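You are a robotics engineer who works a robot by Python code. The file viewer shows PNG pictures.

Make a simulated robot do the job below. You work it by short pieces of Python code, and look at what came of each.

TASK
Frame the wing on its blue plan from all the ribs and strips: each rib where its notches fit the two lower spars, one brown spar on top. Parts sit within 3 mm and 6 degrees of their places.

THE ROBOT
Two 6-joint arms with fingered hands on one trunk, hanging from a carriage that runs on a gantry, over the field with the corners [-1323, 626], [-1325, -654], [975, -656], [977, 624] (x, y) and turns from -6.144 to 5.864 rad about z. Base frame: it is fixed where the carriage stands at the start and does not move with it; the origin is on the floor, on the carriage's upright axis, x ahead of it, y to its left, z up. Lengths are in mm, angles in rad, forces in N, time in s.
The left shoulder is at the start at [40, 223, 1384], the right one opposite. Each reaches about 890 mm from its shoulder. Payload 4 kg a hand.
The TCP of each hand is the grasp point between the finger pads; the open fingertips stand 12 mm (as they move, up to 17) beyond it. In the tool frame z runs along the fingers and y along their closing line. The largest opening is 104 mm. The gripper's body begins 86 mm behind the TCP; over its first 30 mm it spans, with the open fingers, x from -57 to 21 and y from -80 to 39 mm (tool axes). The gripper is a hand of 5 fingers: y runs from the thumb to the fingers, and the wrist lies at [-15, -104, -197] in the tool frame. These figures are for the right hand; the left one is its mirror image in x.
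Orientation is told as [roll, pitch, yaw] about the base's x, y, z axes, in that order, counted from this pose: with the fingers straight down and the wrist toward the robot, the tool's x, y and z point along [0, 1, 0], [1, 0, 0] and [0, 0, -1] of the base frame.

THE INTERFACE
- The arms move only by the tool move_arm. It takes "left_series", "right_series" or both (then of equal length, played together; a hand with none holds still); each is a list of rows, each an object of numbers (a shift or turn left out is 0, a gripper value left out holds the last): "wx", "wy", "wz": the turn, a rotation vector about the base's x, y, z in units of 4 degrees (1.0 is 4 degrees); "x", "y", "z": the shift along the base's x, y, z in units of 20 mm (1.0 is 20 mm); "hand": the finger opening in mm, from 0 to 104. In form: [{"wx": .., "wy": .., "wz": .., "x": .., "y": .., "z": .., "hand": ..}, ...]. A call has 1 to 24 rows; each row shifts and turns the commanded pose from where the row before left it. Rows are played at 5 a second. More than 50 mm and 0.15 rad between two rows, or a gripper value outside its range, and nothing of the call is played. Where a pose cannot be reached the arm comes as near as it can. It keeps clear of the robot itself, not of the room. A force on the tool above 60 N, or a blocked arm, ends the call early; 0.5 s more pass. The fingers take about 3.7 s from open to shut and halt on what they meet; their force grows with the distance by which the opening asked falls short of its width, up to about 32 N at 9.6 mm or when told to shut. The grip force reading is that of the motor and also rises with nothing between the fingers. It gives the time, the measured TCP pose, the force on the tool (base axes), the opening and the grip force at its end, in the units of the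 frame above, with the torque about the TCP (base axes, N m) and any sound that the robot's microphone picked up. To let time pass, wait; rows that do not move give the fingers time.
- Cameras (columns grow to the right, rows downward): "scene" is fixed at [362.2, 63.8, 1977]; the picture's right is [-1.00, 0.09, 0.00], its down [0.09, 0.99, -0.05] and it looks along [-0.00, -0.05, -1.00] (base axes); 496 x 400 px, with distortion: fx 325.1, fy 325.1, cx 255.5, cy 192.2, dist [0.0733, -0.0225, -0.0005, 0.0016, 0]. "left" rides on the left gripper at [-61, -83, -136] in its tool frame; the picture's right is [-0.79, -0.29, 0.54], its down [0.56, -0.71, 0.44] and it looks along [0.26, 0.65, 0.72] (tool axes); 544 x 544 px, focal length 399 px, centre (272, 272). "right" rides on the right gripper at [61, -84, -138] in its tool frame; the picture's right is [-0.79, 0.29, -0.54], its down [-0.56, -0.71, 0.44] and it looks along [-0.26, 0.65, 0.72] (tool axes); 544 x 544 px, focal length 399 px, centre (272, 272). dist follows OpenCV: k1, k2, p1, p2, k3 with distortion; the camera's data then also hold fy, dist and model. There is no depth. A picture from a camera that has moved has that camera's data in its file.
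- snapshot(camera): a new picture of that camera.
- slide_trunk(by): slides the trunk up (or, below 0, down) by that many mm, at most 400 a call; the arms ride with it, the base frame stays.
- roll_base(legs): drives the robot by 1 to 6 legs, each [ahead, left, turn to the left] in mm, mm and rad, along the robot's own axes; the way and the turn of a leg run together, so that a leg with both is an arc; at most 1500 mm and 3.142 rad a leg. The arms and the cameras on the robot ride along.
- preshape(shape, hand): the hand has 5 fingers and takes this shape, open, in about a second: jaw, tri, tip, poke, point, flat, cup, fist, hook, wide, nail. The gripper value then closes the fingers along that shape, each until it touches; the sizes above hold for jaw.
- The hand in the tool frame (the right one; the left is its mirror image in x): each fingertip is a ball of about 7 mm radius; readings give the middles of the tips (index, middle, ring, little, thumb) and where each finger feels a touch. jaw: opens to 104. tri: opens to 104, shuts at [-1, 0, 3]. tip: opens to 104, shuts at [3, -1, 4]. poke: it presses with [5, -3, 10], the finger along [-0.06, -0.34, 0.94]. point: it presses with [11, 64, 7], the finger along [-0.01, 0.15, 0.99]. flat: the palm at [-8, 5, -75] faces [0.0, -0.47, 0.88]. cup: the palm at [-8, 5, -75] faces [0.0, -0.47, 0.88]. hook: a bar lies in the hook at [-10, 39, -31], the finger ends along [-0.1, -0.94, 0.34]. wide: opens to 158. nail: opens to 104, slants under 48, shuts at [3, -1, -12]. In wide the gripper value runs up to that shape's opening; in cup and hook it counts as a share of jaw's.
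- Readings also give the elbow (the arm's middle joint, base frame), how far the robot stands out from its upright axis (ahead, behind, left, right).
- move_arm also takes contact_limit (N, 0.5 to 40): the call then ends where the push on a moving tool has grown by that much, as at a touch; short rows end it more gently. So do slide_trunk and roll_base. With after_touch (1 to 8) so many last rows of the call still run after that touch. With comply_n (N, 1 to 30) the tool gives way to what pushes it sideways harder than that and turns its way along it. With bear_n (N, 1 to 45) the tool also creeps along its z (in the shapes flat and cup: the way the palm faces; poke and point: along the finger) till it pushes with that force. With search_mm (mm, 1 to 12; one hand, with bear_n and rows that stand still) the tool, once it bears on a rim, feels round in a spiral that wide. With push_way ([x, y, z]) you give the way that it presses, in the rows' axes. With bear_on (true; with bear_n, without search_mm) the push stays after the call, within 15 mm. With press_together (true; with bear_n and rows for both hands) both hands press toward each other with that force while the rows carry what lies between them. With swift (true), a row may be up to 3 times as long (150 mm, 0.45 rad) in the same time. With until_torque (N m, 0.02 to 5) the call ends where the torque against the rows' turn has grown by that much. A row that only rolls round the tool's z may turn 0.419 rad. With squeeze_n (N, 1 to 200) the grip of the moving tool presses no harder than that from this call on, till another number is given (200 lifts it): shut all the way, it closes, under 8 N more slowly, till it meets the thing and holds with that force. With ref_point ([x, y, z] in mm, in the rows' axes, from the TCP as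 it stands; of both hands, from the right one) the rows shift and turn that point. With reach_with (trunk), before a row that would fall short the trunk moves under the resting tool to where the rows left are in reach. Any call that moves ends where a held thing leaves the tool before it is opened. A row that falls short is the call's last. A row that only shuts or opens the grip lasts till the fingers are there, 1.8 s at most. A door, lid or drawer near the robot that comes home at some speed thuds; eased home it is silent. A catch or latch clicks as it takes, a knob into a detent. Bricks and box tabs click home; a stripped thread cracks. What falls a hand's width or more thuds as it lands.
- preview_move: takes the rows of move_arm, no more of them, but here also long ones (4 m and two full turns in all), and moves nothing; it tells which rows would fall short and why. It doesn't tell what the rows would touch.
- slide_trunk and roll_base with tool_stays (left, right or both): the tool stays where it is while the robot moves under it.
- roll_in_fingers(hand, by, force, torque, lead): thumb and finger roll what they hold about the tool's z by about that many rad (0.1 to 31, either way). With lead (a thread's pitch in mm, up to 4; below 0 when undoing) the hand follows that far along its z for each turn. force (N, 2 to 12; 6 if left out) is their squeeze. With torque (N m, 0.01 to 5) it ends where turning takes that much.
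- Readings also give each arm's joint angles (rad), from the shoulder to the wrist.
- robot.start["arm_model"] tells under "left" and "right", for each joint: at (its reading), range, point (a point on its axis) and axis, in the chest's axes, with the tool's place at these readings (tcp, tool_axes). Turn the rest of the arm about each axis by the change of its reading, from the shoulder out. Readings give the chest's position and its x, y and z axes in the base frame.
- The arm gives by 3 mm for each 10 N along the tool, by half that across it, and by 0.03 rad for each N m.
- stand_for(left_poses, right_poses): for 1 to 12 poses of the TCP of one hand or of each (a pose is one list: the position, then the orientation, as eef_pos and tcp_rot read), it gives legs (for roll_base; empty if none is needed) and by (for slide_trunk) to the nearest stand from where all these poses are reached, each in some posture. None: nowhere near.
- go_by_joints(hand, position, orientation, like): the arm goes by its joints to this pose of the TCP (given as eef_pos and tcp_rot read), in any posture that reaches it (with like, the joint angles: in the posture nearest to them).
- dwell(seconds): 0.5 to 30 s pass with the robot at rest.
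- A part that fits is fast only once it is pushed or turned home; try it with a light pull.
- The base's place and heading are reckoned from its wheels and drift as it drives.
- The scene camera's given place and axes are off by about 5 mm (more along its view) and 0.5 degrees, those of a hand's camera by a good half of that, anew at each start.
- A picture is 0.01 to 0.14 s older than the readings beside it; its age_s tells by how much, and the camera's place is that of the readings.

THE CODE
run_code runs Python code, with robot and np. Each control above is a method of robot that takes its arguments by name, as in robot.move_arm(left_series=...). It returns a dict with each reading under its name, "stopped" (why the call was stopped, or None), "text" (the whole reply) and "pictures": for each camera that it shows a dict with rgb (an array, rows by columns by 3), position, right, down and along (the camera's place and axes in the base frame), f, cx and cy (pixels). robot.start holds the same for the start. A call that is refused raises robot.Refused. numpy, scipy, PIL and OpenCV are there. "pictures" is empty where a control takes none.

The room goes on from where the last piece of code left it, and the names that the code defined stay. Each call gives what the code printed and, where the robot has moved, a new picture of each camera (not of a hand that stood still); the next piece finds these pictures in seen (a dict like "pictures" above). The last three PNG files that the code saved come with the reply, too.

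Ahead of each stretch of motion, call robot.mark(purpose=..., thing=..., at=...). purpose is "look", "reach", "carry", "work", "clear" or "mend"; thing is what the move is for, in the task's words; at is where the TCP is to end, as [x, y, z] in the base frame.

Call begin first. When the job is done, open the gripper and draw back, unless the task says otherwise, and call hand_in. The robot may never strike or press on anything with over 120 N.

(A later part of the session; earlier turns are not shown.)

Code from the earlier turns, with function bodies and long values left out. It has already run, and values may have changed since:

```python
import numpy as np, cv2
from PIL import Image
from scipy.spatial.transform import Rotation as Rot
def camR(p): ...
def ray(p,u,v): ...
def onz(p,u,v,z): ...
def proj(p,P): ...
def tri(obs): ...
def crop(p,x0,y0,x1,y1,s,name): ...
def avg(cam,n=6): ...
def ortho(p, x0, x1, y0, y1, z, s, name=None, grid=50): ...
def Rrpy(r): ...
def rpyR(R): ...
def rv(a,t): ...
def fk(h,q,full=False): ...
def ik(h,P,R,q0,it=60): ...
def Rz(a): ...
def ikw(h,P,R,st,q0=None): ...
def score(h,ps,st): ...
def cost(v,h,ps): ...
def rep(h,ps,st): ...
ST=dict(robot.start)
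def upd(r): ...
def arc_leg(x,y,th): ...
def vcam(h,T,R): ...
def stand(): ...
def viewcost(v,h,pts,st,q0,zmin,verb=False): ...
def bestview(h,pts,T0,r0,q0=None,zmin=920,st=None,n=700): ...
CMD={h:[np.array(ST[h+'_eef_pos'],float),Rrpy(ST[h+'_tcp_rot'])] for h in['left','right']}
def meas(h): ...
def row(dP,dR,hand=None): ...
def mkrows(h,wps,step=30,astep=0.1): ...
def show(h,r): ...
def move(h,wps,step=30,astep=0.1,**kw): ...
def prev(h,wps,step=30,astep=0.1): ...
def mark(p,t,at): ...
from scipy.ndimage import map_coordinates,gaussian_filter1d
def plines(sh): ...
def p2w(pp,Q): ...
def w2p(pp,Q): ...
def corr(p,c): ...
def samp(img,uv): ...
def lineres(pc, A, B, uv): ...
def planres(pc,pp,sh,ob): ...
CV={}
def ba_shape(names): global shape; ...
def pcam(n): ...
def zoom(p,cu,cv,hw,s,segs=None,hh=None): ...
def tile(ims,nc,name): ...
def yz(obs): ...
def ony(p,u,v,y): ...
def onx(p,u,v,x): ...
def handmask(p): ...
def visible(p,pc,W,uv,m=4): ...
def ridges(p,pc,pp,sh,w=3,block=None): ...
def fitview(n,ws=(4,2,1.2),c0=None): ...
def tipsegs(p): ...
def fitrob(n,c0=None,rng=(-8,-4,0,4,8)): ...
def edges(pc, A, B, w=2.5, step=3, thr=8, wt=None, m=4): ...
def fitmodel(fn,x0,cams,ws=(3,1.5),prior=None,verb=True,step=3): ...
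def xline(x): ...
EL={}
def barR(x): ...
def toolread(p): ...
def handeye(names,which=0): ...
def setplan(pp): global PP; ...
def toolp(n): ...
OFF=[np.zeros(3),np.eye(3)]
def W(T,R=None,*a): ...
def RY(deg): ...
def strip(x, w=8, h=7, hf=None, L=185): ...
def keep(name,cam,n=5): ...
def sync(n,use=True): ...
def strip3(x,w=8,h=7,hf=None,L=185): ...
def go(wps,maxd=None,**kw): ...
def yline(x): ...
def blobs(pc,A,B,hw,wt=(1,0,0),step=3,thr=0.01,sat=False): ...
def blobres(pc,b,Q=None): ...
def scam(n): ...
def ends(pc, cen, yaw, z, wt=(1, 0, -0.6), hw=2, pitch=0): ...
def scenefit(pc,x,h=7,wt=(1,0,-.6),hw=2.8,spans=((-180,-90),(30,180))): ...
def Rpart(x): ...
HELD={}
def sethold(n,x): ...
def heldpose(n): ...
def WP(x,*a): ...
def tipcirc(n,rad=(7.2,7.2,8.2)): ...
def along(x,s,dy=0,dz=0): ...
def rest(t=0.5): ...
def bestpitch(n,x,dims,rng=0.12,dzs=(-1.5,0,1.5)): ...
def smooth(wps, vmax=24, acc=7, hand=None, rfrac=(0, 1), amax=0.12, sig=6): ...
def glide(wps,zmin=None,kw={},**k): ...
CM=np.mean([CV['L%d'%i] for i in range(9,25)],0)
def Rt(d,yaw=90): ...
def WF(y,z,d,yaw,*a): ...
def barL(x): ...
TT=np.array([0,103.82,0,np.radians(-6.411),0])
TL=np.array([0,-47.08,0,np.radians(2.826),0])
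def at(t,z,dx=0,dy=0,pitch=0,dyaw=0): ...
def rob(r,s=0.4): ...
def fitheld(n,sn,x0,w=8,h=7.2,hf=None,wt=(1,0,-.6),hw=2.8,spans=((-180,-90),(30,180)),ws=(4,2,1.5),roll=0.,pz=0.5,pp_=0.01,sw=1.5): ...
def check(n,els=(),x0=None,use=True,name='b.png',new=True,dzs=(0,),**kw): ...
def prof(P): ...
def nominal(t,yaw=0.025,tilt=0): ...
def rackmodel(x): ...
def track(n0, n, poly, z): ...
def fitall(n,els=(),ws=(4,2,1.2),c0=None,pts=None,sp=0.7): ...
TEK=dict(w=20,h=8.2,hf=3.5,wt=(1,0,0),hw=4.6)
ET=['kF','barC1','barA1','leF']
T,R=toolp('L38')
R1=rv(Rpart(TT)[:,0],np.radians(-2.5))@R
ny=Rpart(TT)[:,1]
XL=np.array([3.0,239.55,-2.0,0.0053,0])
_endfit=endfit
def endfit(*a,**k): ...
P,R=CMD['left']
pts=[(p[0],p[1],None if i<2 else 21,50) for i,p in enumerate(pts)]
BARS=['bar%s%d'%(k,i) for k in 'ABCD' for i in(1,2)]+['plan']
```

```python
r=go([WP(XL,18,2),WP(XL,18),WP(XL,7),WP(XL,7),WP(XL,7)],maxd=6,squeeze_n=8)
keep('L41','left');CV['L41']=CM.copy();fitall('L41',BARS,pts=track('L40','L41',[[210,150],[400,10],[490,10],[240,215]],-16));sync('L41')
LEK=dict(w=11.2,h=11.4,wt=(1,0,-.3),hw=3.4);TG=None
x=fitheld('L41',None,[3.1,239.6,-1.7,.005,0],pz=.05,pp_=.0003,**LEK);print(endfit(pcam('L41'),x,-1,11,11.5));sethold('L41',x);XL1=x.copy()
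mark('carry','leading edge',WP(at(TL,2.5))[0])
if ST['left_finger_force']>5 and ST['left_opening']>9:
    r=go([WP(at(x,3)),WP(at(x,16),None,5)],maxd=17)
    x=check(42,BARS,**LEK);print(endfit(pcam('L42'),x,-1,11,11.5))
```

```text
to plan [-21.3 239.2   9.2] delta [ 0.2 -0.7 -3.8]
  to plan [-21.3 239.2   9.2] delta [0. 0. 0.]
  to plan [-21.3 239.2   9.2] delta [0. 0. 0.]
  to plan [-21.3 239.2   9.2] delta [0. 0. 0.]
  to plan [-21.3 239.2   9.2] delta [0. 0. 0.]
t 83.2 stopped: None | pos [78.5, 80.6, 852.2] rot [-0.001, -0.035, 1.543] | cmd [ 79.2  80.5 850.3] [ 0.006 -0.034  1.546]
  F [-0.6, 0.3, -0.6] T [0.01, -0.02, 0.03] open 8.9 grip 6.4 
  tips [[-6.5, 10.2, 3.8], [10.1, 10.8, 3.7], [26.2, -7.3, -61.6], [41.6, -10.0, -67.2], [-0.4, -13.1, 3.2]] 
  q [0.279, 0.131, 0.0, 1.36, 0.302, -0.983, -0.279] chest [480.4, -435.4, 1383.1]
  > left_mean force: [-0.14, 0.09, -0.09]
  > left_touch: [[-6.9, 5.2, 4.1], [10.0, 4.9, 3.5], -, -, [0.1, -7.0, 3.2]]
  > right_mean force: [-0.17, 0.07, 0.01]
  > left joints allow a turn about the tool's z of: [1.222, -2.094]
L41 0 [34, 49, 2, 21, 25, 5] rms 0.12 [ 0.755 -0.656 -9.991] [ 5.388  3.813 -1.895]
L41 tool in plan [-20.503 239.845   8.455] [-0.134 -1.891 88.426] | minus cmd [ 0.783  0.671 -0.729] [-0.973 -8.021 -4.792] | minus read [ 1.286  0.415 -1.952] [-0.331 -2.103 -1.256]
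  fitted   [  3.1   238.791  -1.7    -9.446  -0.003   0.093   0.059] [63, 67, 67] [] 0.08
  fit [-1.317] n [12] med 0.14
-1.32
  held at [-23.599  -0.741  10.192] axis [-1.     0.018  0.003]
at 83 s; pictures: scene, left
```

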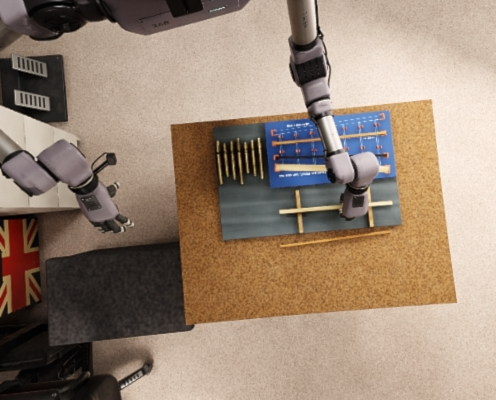

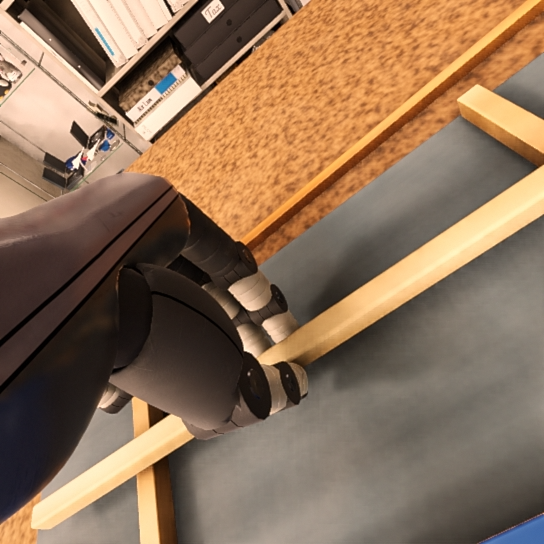

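```python
r=go([WP(at(x,3)),WP(at(x,16),None,5)],maxd=17)
x=check(42,BARS,**LEK);print(endfit(pcam('L42'),x,-1,11,11.5))
```

```text
to plan [-21.3 239.2  12.2] delta [ 0. -0.  3.]
  to plan [-21.3 239.2  25.2] delta [ 0. -0. 13.]
t 84.5 stopped: None | pos [78.6, 81.7, 867.6] rot [-0.001, -0.035, 1.543] | cmd [ 79.2  80.5 866.3] [ 0.006 -0.034  1.546]
  F [-0.7, 1.2, 0.4] T [-0.01, 0.01, 0.03] open 7.6 grip 2.3 
  tips [[-6.5, 10.2, 3.8], [9.6, 9.9, 3.6], [27.2, -4.5, -64.0], [42.3, -7.9, -69.1], [0.7, -13.2, 3.3]] 
  q [0.276, 0.134, 0.0, 1.414, 0.295, -1.03, -0.264] chest [480.4, -435.4, 1383.1]
  > left_touch: [[-6.1, 4.2, 3.9], [10.4, 3.5, 3.6], -, -, [0.8, -7.3, 2.5]]
  > left joints allow a turn about the tool's z of: [1.396, -2.269]
L42 0 [33, 48, 21, 25, 5] rms 0.17 [  1.122  -0.575 -10.829] [ 4.711  5.279 -1.   ]
L42 tool in plan [-20.1   239.598  24.127] [-0.    -1.891 88.441] | minus cmd [ 1.186  0.423 -1.058] [-0.902 -5.685 -4.448] | minus read [ 1.714 -0.706 -1.728] [-1.088 -1.024 -1.548]
  by grip  [  3.48  238.552  13.916  -9.103  -2.341]
  scene: y 237.93 yaw -0.0102 n 75 med 0.24
  fitted   [  3.48  238.1    13.947  -9.983 -75.594  -0.001  -0.052] [18, 38, 22] [25, 50] 0.22
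  in tool [-23.612  -1.191  10.146] [-0.997  0.015  0.076]
None
at 84 s; pictures: scene, left, b.png
```

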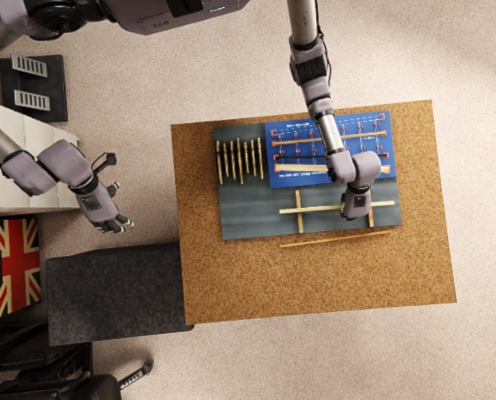

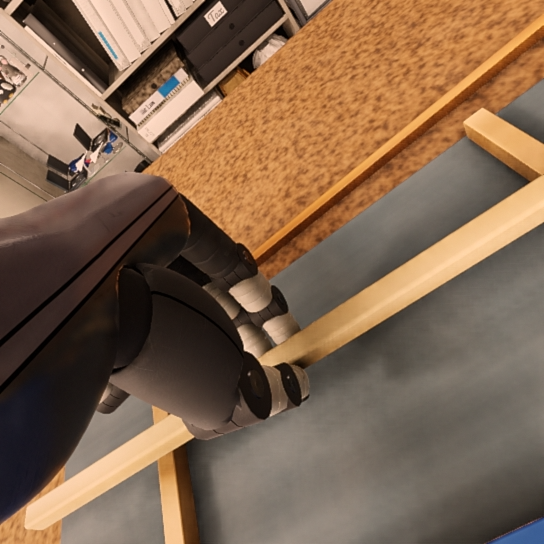

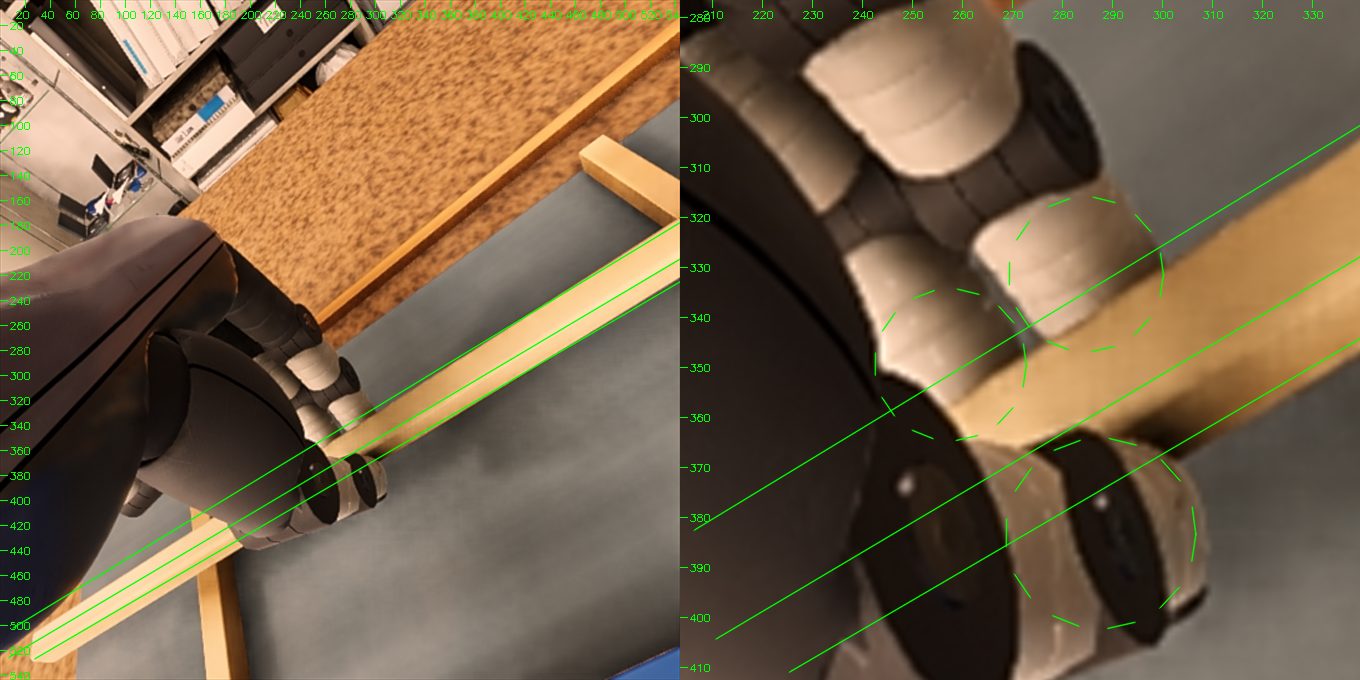

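```python
def bestpitch(n,x,dims,rng=0.14,dzs=(0,)):
    pc=pcam(n);g=[cv2.GaussianBlur(pc['rgb'][...,k].astype(np.float32),(0,0),1.0) for k in range(3)];best=(-1,None)
    s0=HELD['t'][0];s=np.r_[np.arange(-160,-60,6),np.arange(20,115,4)]+s0
    for dz in dzs:
      for dp in np.arange(-rng,rng+1e-6,0.005):
        y=np.array(x[:5]);y[4]+=dp;y[2]+=dz-dp*s0;sc=0
        for A,B in strip3(y,*dims)[:2]:
            Q=A+(B-A)*((s+185)/370)[:,None];uv=proj(pc,Q);d=uv[-1]-uv[0];nn=d[::-1]*[1,-1]/np.linalg.norm(d)
            a_=np.stack([map_coordinates(c,(uv+nn)[:,::-1].T,order=1,mode='nearest')-map_coordinates(c,(uv-nn)[:,::-1].T,order=1,mode='nearest') for c in g],1)
            sc+=np.sqrt(np.linalg.norm(a_,axis=1)).sum()
        if sc>best[0]:best=(sc,y)
    return best[1]
x=check(42,BARS,new=False,dzs=(-1,-.5,0,.5),**{**LEK,'pz':.5});print(endfit(pcam('L42'),x,-1,11,11.5))
```

```text
by grip  [  3.48  238.552  13.916  -9.103  -2.341]
  scene: y 237.93 yaw -0.0102 n 75 med 0.24
  fitted   [  3.48  238.187  12.322  -9.035 -31.083   0.093   0.117] [59, 67, 66] [25, 50] 0.08
  in tool [-23.609  -1.158  11.773] [-0.999  0.017  0.032]
  fit [-1.186] n [9] med 0.13
-1.19
at 84 s; pictures: b.png
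```

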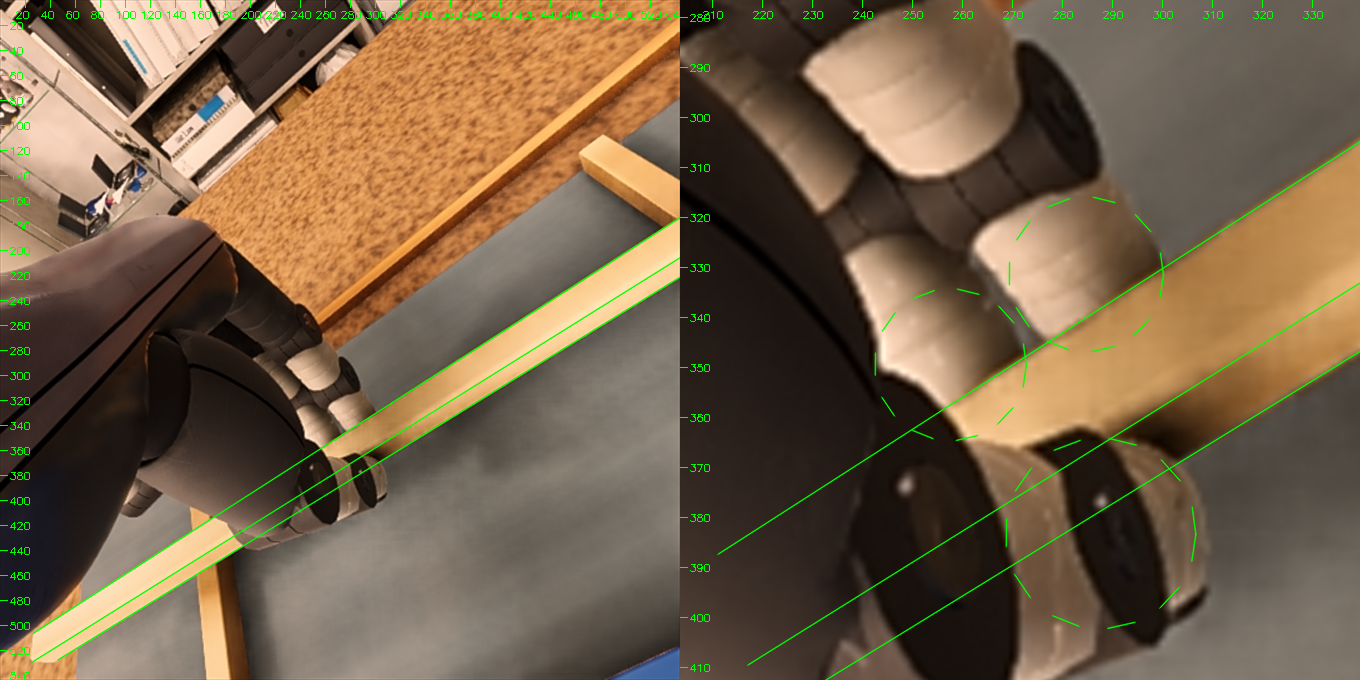

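```python
sethold('L42',x)
OFF[0]=np.array([0.6,0.4,0.0]);OFF[1]=Rot.from_rotvec([-.003,-.003,0.0]).as_matrix()
r=glide([WP(np.r_[x[0],225,30,0,-.02]),WP(at(TL,29,pitch=-.01)),WP(at(TL,12,0,-.3,pitch=-.005))],zmin=15,rfrac=(.05,.8),acc=6,vmax=32)
BLOCK={0,1,2,3,4,5,6,7};TG=TL;LEK['spans']=((-180,-130),(10,180))
xe=fitmodel(lambda x:strip3([0,x[0],0,x[1],0],20.1,8.2,3.5)[::2],[104,TT[3]],[pcam('L39')],ws=(2,1.5));EL['tF'],EL['tN'],EL['tT']=strip3([0,xe[0],0,xe[1],0],20.1,8.2,3.5)
EP=['kF','mF','tF','tT']
x=check(43,EP,dzs=(-1,-.5,0,.5),**{**LEK,'pz':.5});print(endfit(pcam('L43'),x,-1,11,11.5))
```

```text
held at [-23.609  -1.158  11.773] axis [-0.999  0.017  0.032]
  15 rows [[-20.6, 237.0, 28.3], [-21.4, 138.0, 41.1], [-23.4, -13.1, 40.5], [-23.9, -47.4, 23.2]]
t 88.0 stopped: None | pos [73.7, -208.2, 866.3] rot [-0.025, -0.034, 1.598] | cmd [  75.6 -206.4  864.3] [-0.023 -0.037  1.601]
  F [0.0, -0.7, -0.4] T [0.01, 0.01, -0.02] open 8.0 grip 2.7 
  tips [[-6.5, 10.2, 3.8], [9.6, 9.9, 3.6], [26.2, -6.2, -59.4], [42.4, -9.6, -66.0], [0.7, -13.2, 3.3]] 
  q [-0.686, 0.574, 0.0, 2.119, 0.335, -0.693, 0.211] chest [480.4, -435.5, 1383.1]
  > left_touch: [[-5.7, 4.4, 3.8], [10.0, 4.1, 3.8], -, -, [0.8, -8.1, 3.8]]
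  > left joints allow a turn about the tool's z of: [2.094, -2.269]
  fit [103.903  -0.112] n [61, 74] med 0.09
L43 123 [64, 47, 69, 70] rms 0.24 [  0.667   0.039 -11.104] [ 5.948  2.157 -1.18 ]
L43 tool in plan [-24.35  -49.048  22.416] [-1.577 -1.903 91.632] | minus cmd [ 0.156 -1.287 -0.77 ] [-3.219 -4.425 -3.585] | minus read [ 1.369 -0.121 -1.658] [ 1.    -1.938 -0.783]
  by grip  [ -0.413 -49.155  11.265  45.738  -3.582]
  scene: y -50.36 yaw 0.0245 n 72 med 0.27
  fitted   [ -0.413 -50.413  10.305  22.619 -14.347  -0.086  -0.471] [52, 65, 31] [16, 56] 0.1
  in tool [-23.548  -2.447  12.689] [-0.999 -0.006  0.042]
  ends off target [-0.49   1.764 13.031] [-0.664 -8.381  7.579]
None
at 88 s; pictures: scene, left, b.png
```

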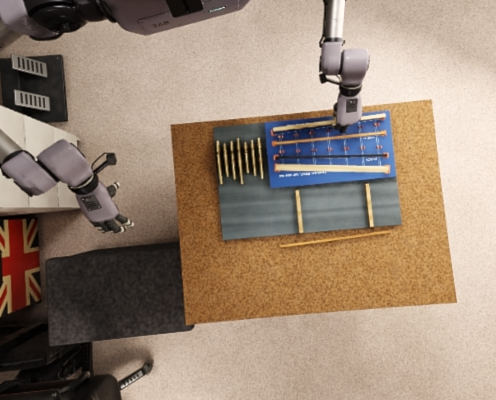

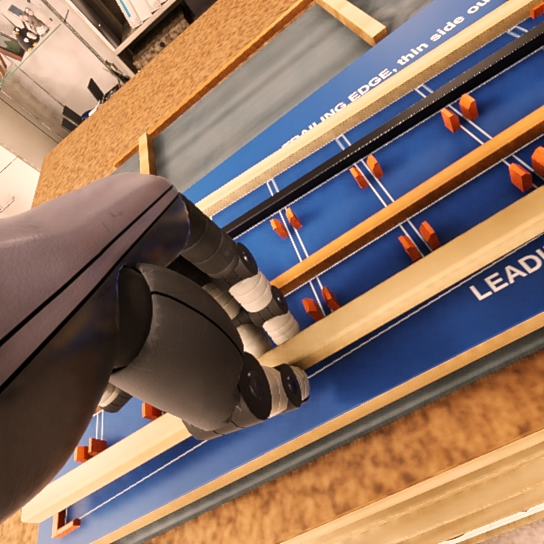

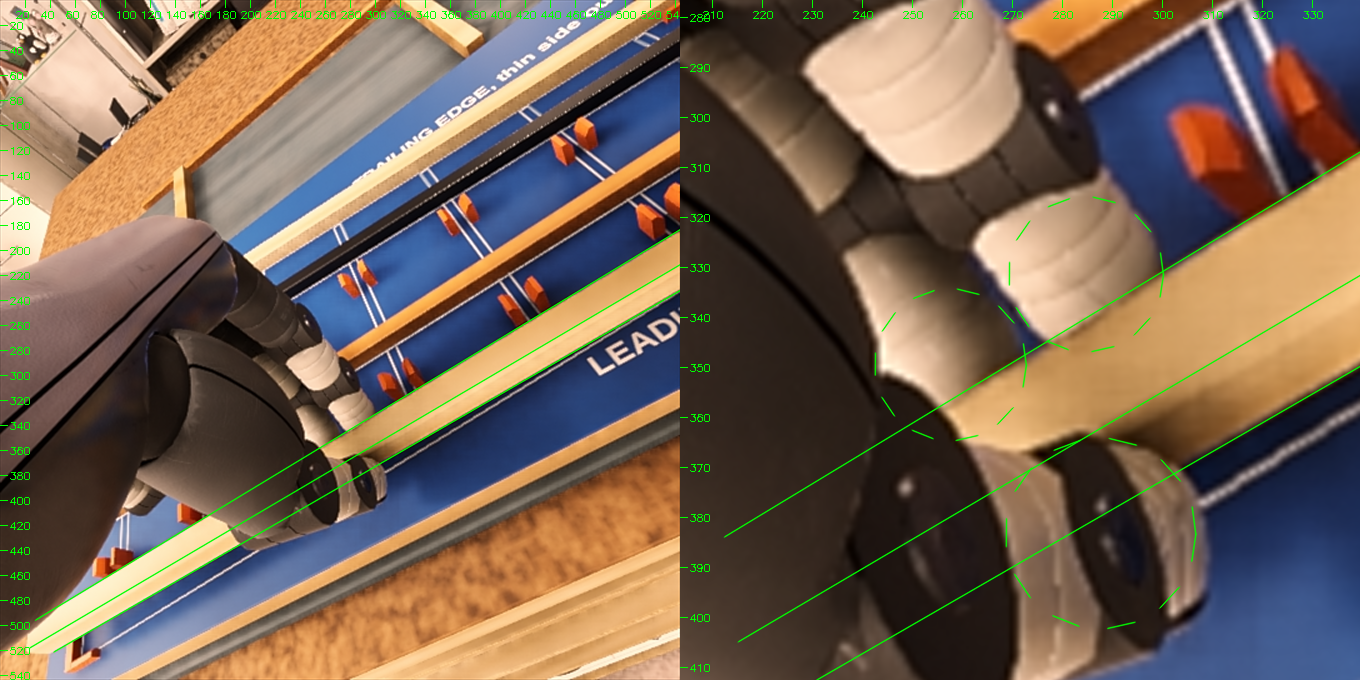

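```python
x0=x.copy();x0[2]=9.6
x=fitheld('L43','S43',x0,roll=0.09,ws=(3,2,1.5),pz=.5,**LEK);print(endfit(pcam('L43'),x,-1,11,11.5))
def offs(x): print('  ends off target',Rpart(TG).T@(along(x,-190)-along(TG,-190)),Rpart(TG).T@(along(x,190)-along(TG,190)))
offs(x);T,R=toolp('L43');print('  in tool',R.T@(x[:3]-T),R.T@Rpart(x)[:,0])
c=pcam('L43');S=strip3(x,11.2,11.4,L=190)
tile([zoom(c,60,490,50,6,S),zoom(c,490,225,50,6,S)],2,'a.png')
Image.fromarray(ortho(scam('S43'),-220,220,-90,0,20,3.2,grid=10)).save('o.png')
```

```text
fitted   [ -0.413 -49.698  10.712  21.242 -12.715   0.099   0.335] [50, 66, 65] [16, 56] 0.17
None
  ends off target [-0.451  2.74  13.128] [-0.632 -7.928  8.297]
  in tool [-23.579  -1.719  12.307] [-0.999 -0.008  0.04 ]
at 88 s; pictures: a.png, o.png
```

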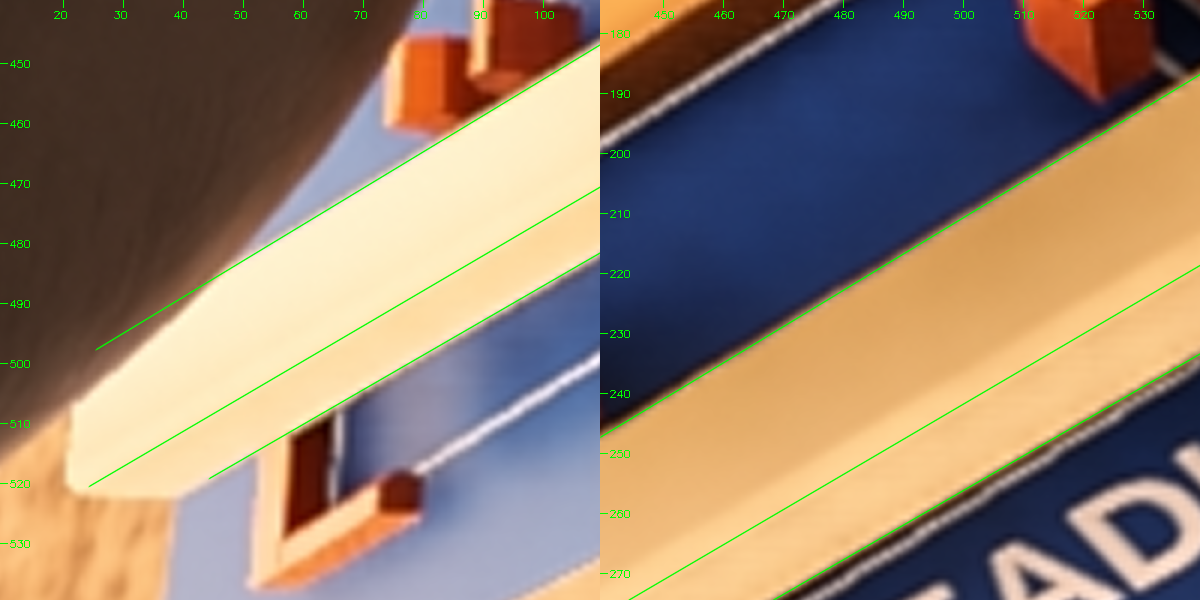

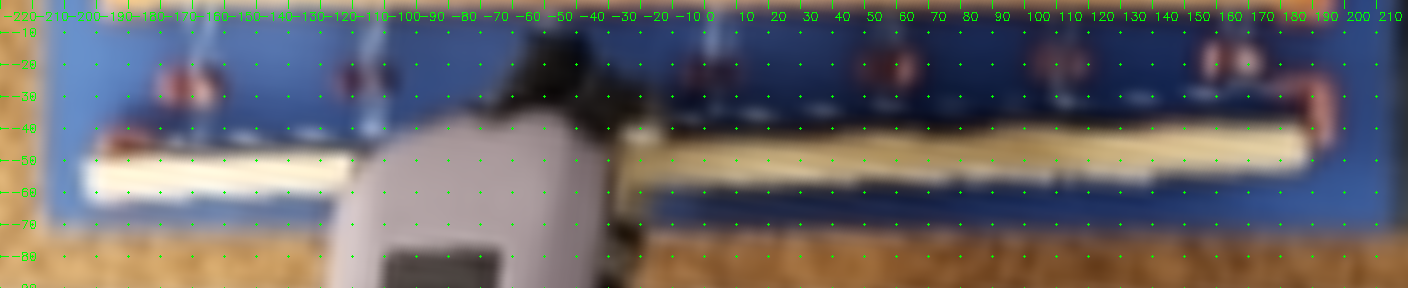

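```python
print('S42',ends(scam('S42'),[3.48,238.1],-.009,23.5,(1,0,0),pitch=-.031))
print('S43',ends(scam('S43'),x,x[3],22,(0,1,-.3),pitch=-.013),ends(scam('S43'),x,x[3],22,(1,0,-.3),pitch=-.013))
c=pcam('L43')
for z in(12,13,14,15,16):print(z,onz(c,39.5,522.3,z),onz(c,21,520.5,z+11.3))
c=pcam('L41');c0=pcam('L40')
tile([zoom(c0,60,515,28,10,strip3(XL,11.2,11.4,L=190)),zoom(c,55,515,28,10,strip3(XL1,11.2,11.4,L=190))],2,'a.png')
```

```text
S42 (array([-189.667,  188.693]), np.float64(-0.4873681364039584))
S43 (array([-190.978,  188.278]), np.float64(-1.3501394711874752)) (array([-190.217,  188.889]), np.float64(-0.663943188124037))
12 [-195.098  -59.163   12.   ] [-194.061  -59.037   23.3  ]
13 [-193.576  -59.699   13.   ] [-192.425  -59.616   24.3  ]
14 [-192.054  -60.234   14.   ] [-190.79   -60.195   25.3  ]
15 [-190.533  -60.77    15.   ] [-189.155  -60.774   26.3  ]
16 [-189.011  -61.305   16.   ] [-187.519  -61.353   27.3  ]
at 88 s; pictures: a.png
```

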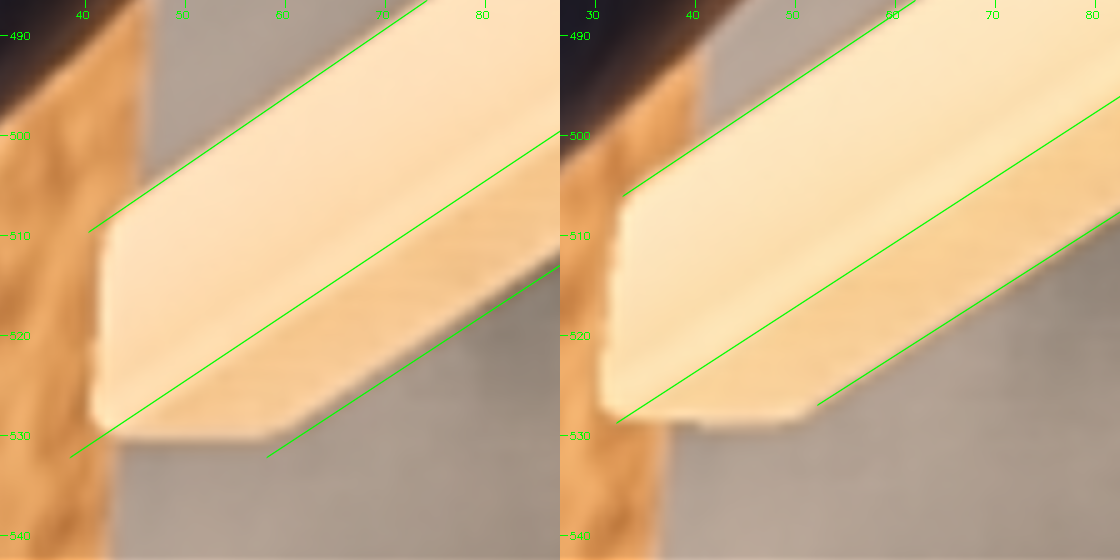

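```python
x[0]=-0.8;x[2]=11.3;x[1]=-50.0;x[4]=-0.016;x[3]=0.023;sethold('L43',x)
r=go([WP(at(TL,10,-.3,-.2,pitch=-.012))],maxd=5,astep=0.012)
LEK['roll']=0.09
x=check(44,EP,dzs=(-.5,0,.5),**{**LEK,'pz':.3});print(endfit(pcam('L44'),x,-1,11,11.5),ends(scam('S44'),x,x[3],x[2]+11,(0,1,-.3),pitch=x[4]))
```

```text
held at [-23.2    -1.99   11.699] axis [-0.999 -0.006  0.043]
  to plan [-24.1 -45.7  21.8] delta [ 0.5  2.1 -1.4]
t 89.1 stopped: None | pos [74.0, -205.3, 866.7] rot [-0.026, -0.033, 1.628] | cmd [  76.  -204.3  862.9] [-0.027 -0.037  1.628]
  F [-0.1, -0.4, -0.4] T [0.02, -0.03, 0.0] open 7.9 grip 1.4 
  tips [[-6.5, 10.2, 3.8], [9.6, 9.9, 3.6], [26.0, -7.3, -59.4], [42.4, -9.6, -66.0], [0.7, -13.2, 3.3]] 
  q [-0.675, 0.552, 0.0, 2.117, 0.305, -0.709, 0.237] chest [480.4, -435.4, 1383.1]
  > left_touch: [[-6.0, 5.4, 4.9], [10.4, 3.8, 3.9], -, -, [0.8, -8.4, 2.7]]
  > left joints allow a turn about the tool's z of: [2.094, -2.269]
L44 124 [63, 45, 70, 71] rms 0.23 [ 1.197 -0.546 -9.228] [ 7.014  2.934 -1.048]
L44 tool in plan [-24.21  -46.859  22.445] [-1.55  -1.919 93.417] | minus cmd [-0.153 -1.181  0.653] [-3.172  0.041  1.267] | minus read [ 1.503  0.366 -2.508] [ 1.875 -1.492 -0.697]
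  by grip  [ -0.647 -47.074  11.317  54.172 -16.465]
  scene: y -46.36 yaw 0.0683 n 72 med 0.21
  fitted   [ -0.647 -46.453  12.008  74.512   9.594   0.117   0.25 ] [61, 68, 67] [16, 56] 0.12
  in tool [-23.255  -1.348  11.031] [-1.     0.015  0.018]
  ends off target [-0.547 -4.127 10.185] [-0.685  5.443 13.83 ]
  fit [-0.784] n [11] med 0.1
-0.78 (array([-190.763,  189.332]), np.float64(-0.7157179463535925))
at 89 s; pictures: scene, b.png
```

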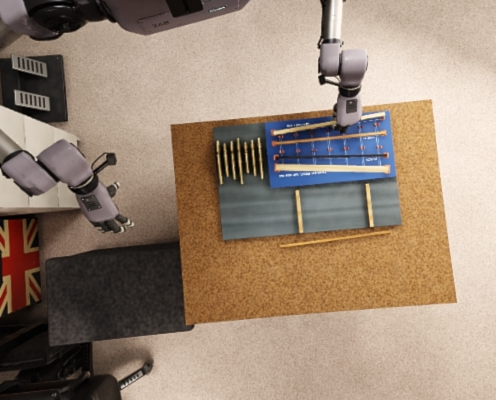

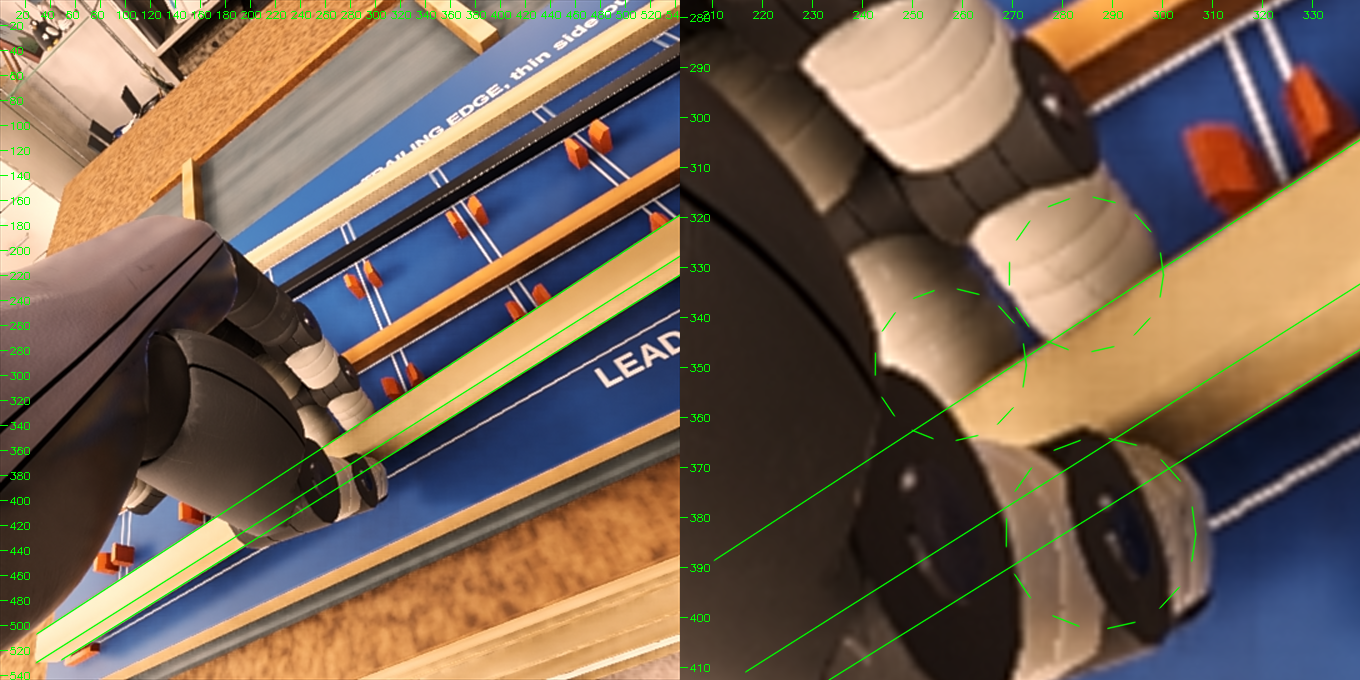

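```python
x[3]=0.072;x[4]=0.006;x[0]=-0.9;sethold('L44',x)
r=go([WP(at(TL,9.5,0,-.2,pitch=.002)),WP(at(TL,5.5,0,-.2,pitch=.002),None,2)],maxd=8,astep=0.012)
x=check(45,EP,dzs=(-.5,0,.5),**{**LEK,'pz':.3});print(endfit(pcam('L45'),x,-1,11,11.5))
Image.fromarray(zoom(pcam('L45'),70,500,42,9,strip3(x,11.2,11.4,L=190))).save('a.png')
```

```text
held at [-23.003  -1.333  11.025] axis [-1.     0.013  0.021]
  to plan [-23.1 -46.   19.4] delta [ 0.9 -0.3 -2.4]
  to plan [-23.1 -46.   15.4] delta [ 0.  0. -4.]
t 90.4 stopped: None | pos [75.9, -204.7, 859.4] rot [-0.026, -0.032, 1.603] | cmd [  77.  -204.6  856.5] [-0.023 -0.037  1.605]
  F [0.4, 0.0, 0.2] T [-0.05, 0.01, 0.01] open 8.4 grip 3.6 
  tips [[-6.5, 10.2, 3.8], [10.5, 9.8, 3.0], [26.5, -4.8, -62.8], [43.1, -7.8, -67.5], [0.7, -13.2, 3.3]] 
  q [-0.661, 0.539, 0.0, 2.1, 0.335, -0.705, 0.18] chest [480.4, -435.4, 1383.1]
  > left_touch: [[-6.6, 4.0, 4.0], [9.7, 3.8, 2.8], -, -, [0.1, -7.9, 2.8]]
  > left joints allow a turn about the tool's z of: [2.094, -2.443]
L45 118 [62, 45, 66, 68] rms 0.24 [ 0.033 -0.06  -9.75 ] [ 7.059  2.374 -1.298]
L45 tool in plan [-22.782 -45.809  16.113] [-1.453 -1.927 92.05 ] | minus cmd [0.327 0.165 0.736] [-2.903 -2.248  0.141] | minus read [ 0.712  0.387 -1.622] [ 2.573 -0.557  0.11 ]
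  by grip  [  0.513 -45.957   5.636  48.2     4.301]
  scene: y -46.11 yaw 0.0465 n 72 med 0.28
  fitted   [  0.513 -45.944   4.889  43.121 -10.624   0.111   0.317] [54, 68, 66] [16, 56] 0.11
  in tool [-22.985  -1.345  11.772] [-0.999  0.007  0.036]
  ends off target [0.583 2.287 6.908] [ 0.554 -0.07   2.871]
  fit [-0.001] n [5] med 0.06
-0.0
at 90 s; pictures: scene, left, b.png, a.png
```

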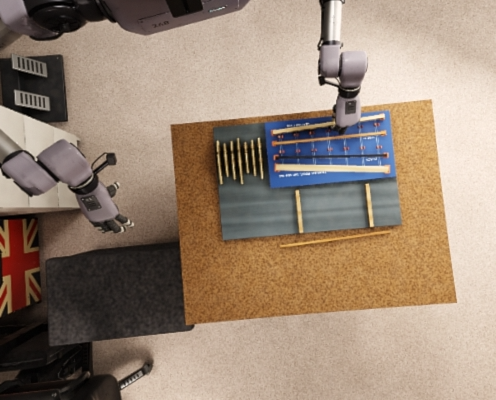

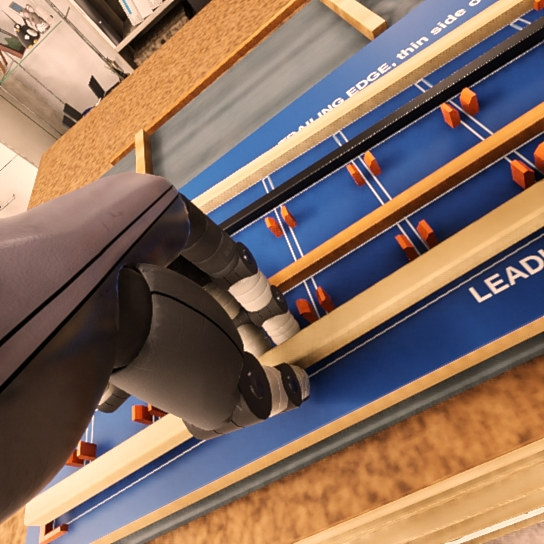

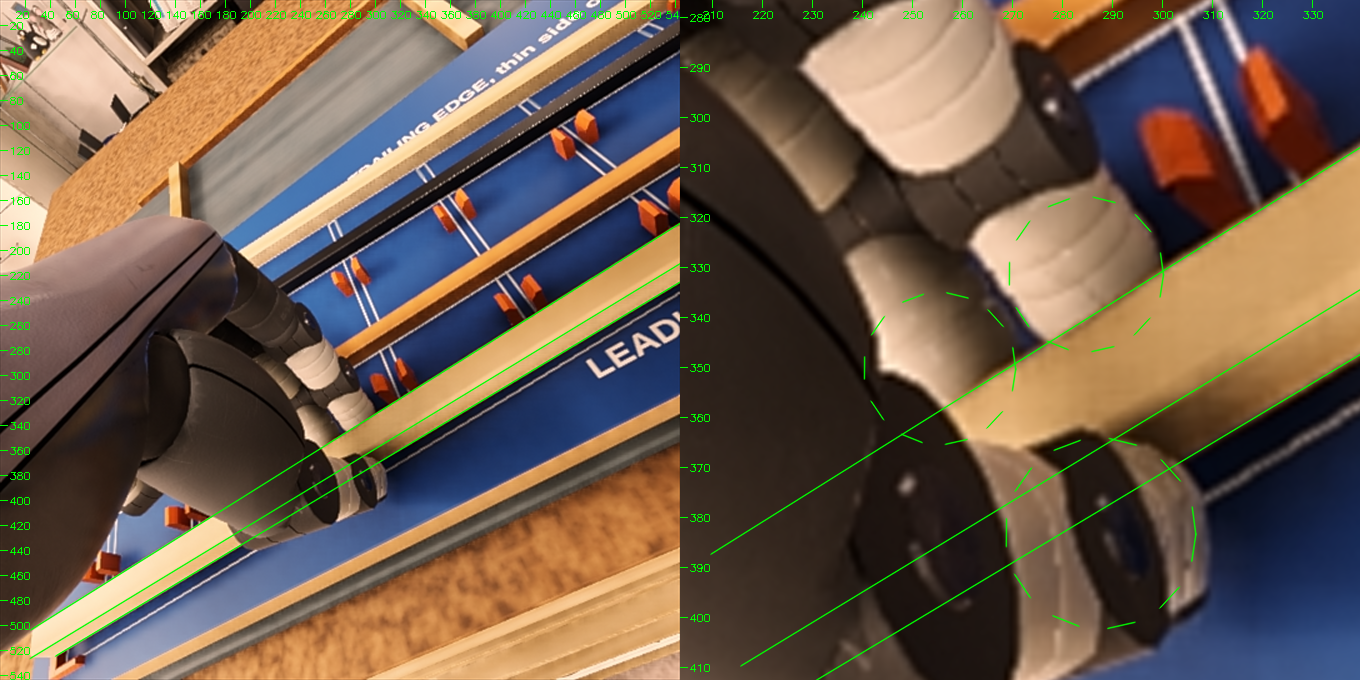

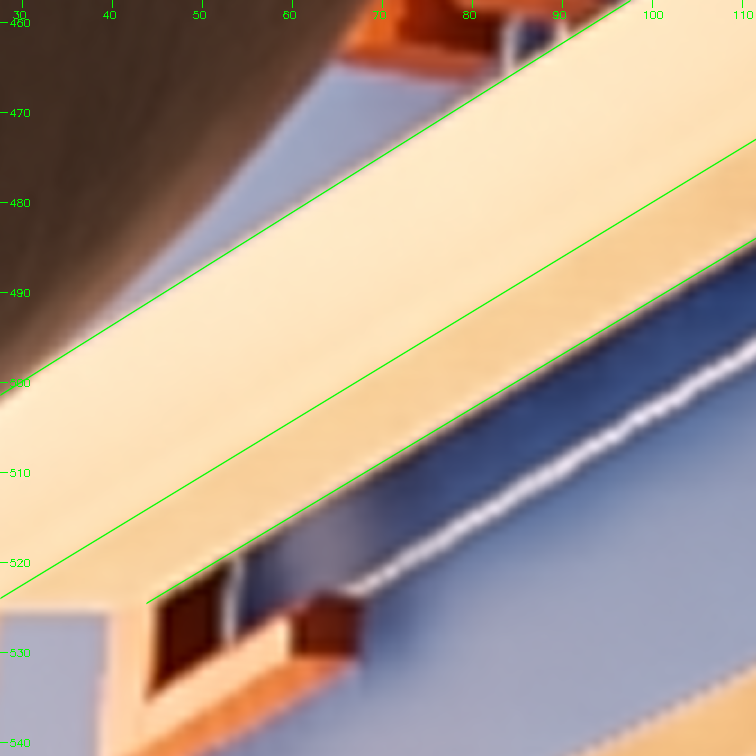

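```python
sethold('L45',x)
r=go([WP(at(TL,4.8,0,-.5,pitch=-.008)),WP(at(TL,1.7,0,-.5,pitch=-.003),None,1.6)],maxd=5)
x=check(46,EP,dzs=(-.5,0,.5),**{**LEK,'pz':.3})
Image.fromarray(zoom(pcam('L46'),70,500,42,9,strip3(x,11.2,11.4,L=190))).save('a.png')
```

```text
held at [-22.985  -1.345  11.772] axis [-0.999  0.007  0.036]
  to plan [-23.6 -47.8  15.2] delta [-0.5 -1.8 -0.2]
  to plan [-23.7 -47.8  12. ] delta [-0.1 -0.  -3.2]
t 91.7 stopped: None | pos [75.3, -206.5, 855.8] rot [-0.033, -0.033, 1.615] | cmd [  76.4 -206.4  853.2] [-0.031 -0.037  1.611]
  F [1.3, 1.3, 1.9] T [0.02, -0.03, -0.01] open 8.0 grip 2.2 
  tips [[-6.5, 10.2, 3.8], [10.1, 11.3, 4.0], [25.5, -7.3, -58.9], [42.0, -8.5, -65.1], [0.7, -13.2, 3.3]] 
  q [-0.665, 0.538, 0.0, 2.087, 0.34, -0.691, 0.183] chest [480.4, -435.3, 1383.1]
  > left_touch: [[-5.8, 4.4, 3.8], [9.8, 5.1, 4.0], -, -, [-0.2, -7.0, 3.1]]
  > left joints allow a turn about the tool's z of: [2.094, -2.443]
L46 119 [63, 44, 63, 67] rms 0.24 [ 1.645  0.456 -9.635] [ 6.576  2.821 -1.603]
L46 tool in plan [-23.17  -47.635  12.238] [-1.963 -1.935 92.553] | minus cmd [0.513 0.123 0.227] [-2.753 -3.518  2.415] | minus read [ 1.349 -0.008 -2.384] [ 1.929 -1.705 -1.391]
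  by grip  [  0.225 -47.567   1.221  51.6    -1.728]
  scene: y -47.72 yaw 0.0501 n 72 med 0.24
  fitted   [  0.225 -47.397   1.767  49.305  -6.99    0.096   0.127] [52, 67, 67] [16, 56] 0.13
  in tool [-23.011  -1.158  11.232] [-0.999  0.005  0.041]
  ends off target [ 0.214 -0.325  3.096] [ 0.204 -0.331  0.439]
at 92 s; pictures: scene, left, b.png, a.png
```

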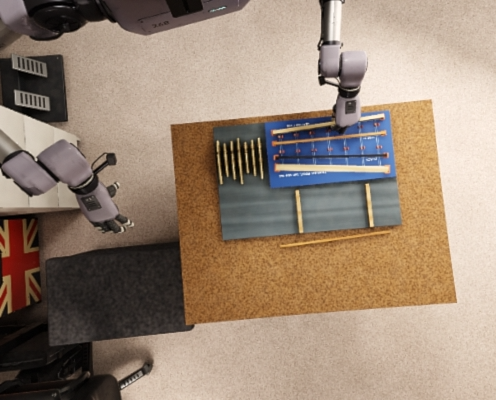

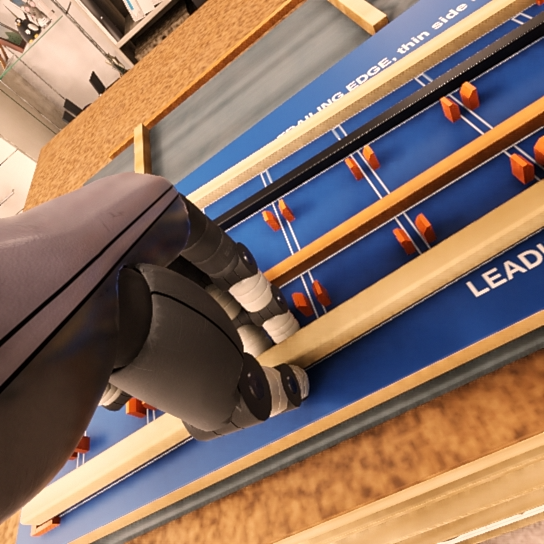

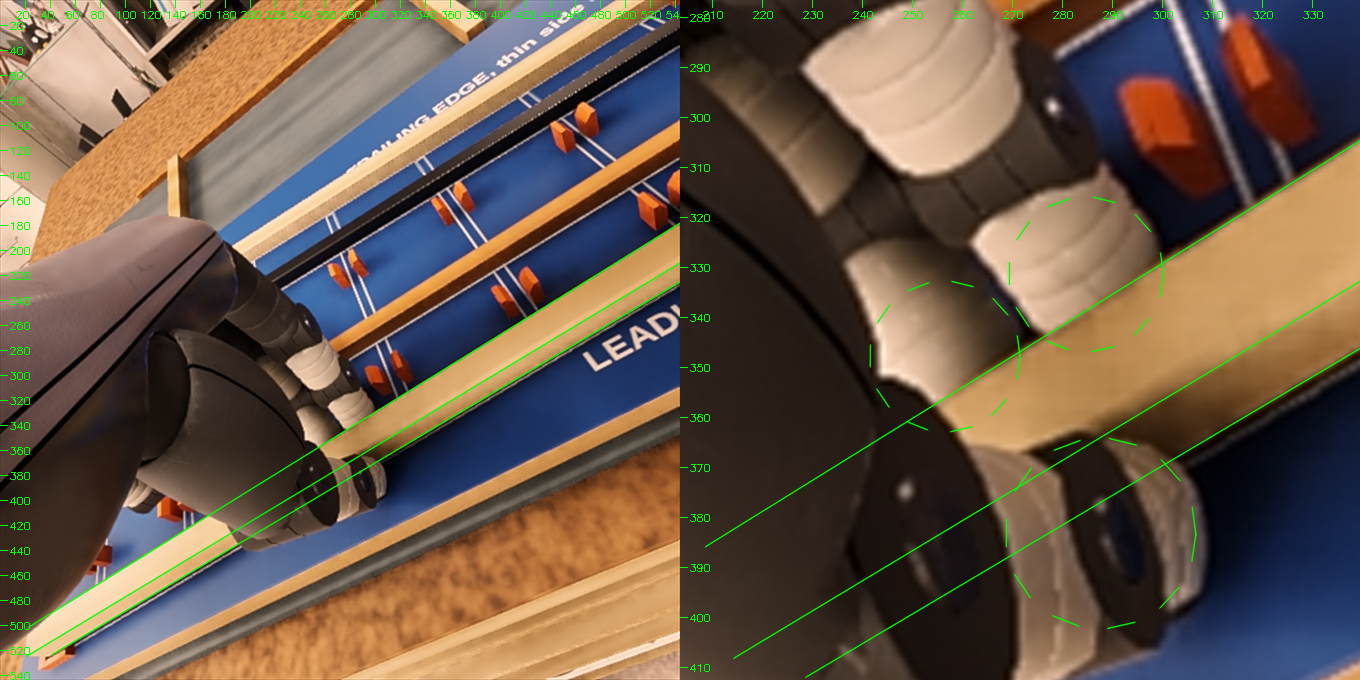

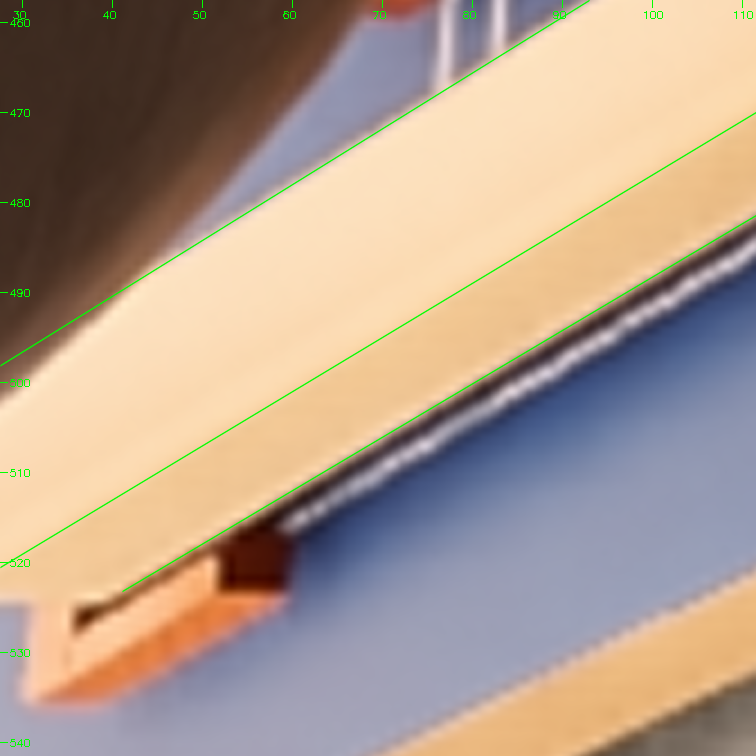

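```python
P,R=CMD['left'];w=(P+[0,0,0.3],R,19)
mark('clear','leading edge',w[0])
r=go([w,w,w],maxd=1)
LEK['roll']=0
x=check(47,EP,x0=at(TL,0.4),dzs=(0,1.3,2.6),**{**LEK,'pz':1})
Image.fromarray(zoom(pcam('L47'),60,500,42,9,strip3(x,11.2,11.4,L=190))).save('a.png')
```

```text
to plan [-23.7 -47.8  12.3] delta [0.  0.  0.3]
  to plan [-23.7 -47.8  12.3] delta [0. 0. 0.]
  to plan [-23.7 -47.8  12.3] delta [0. 0. 0.]
t 93.4 stopped: None | pos [74.4, -206.7, 855.4] rot [-0.033, -0.031, 1.615] | cmd [  76.4 -206.4  853.5] [-0.031 -0.037  1.611]
  F [-0.9, -0.7, 0.7] T [-0.01, -0.02, 0.04] open 19.1 grip 0.0 
  tips [[-6.4, 16.9, 3.6], [9.7, 16.7, 4.0], [26.0, -6.4, -56.0], [42.6, -10.4, -62.0], [0.1, -17.0, 3.6]] 
  q [-0.668, 0.541, 0.0, 2.089, 0.339, -0.689, 0.188] chest [480.4, -435.4, 1383.1]
  > left_mean force: [-0.14, 0.28, 0.08]
  > right_mean force: [-0.1, 0.03, -0.13]
  > left joints allow a turn about the tool's z of: [2.094, -2.443]
L47 126 [63, 44, 63, 67] rms 0.25 [  1.121  -0.082 -10.716] [ 6.646  1.923 -0.986]
L47 tool in plan [-23.354 -48.909  12.393] [-1.991 -1.858 92.543] | minus cmd [ 0.329 -1.151  0.083] [-4.084 -4.062  2.229] | minus read [ 1.701 -0.621 -1.41 ] [ 2.442 -1.418 -1.501]
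  by grip  [  0.    -47.08    0.4    49.323   0.   ]
  scene: y -47.04 yaw 0.0462 n 72 med 0.25
  fitted   [  0.    -47.63   -0.427  49.917  -2.148   0.036   0.65 ] [52, 66, 66] [16, 56] 0.12
  in tool [-22.928  -0.174  13.626] [-0.999  0.005  0.037]
  ends off target [-0.027 -0.662 -0.019] [-0.028 -0.436 -0.835]
at 93 s; pictures: scene, left, b.png, a.png
```

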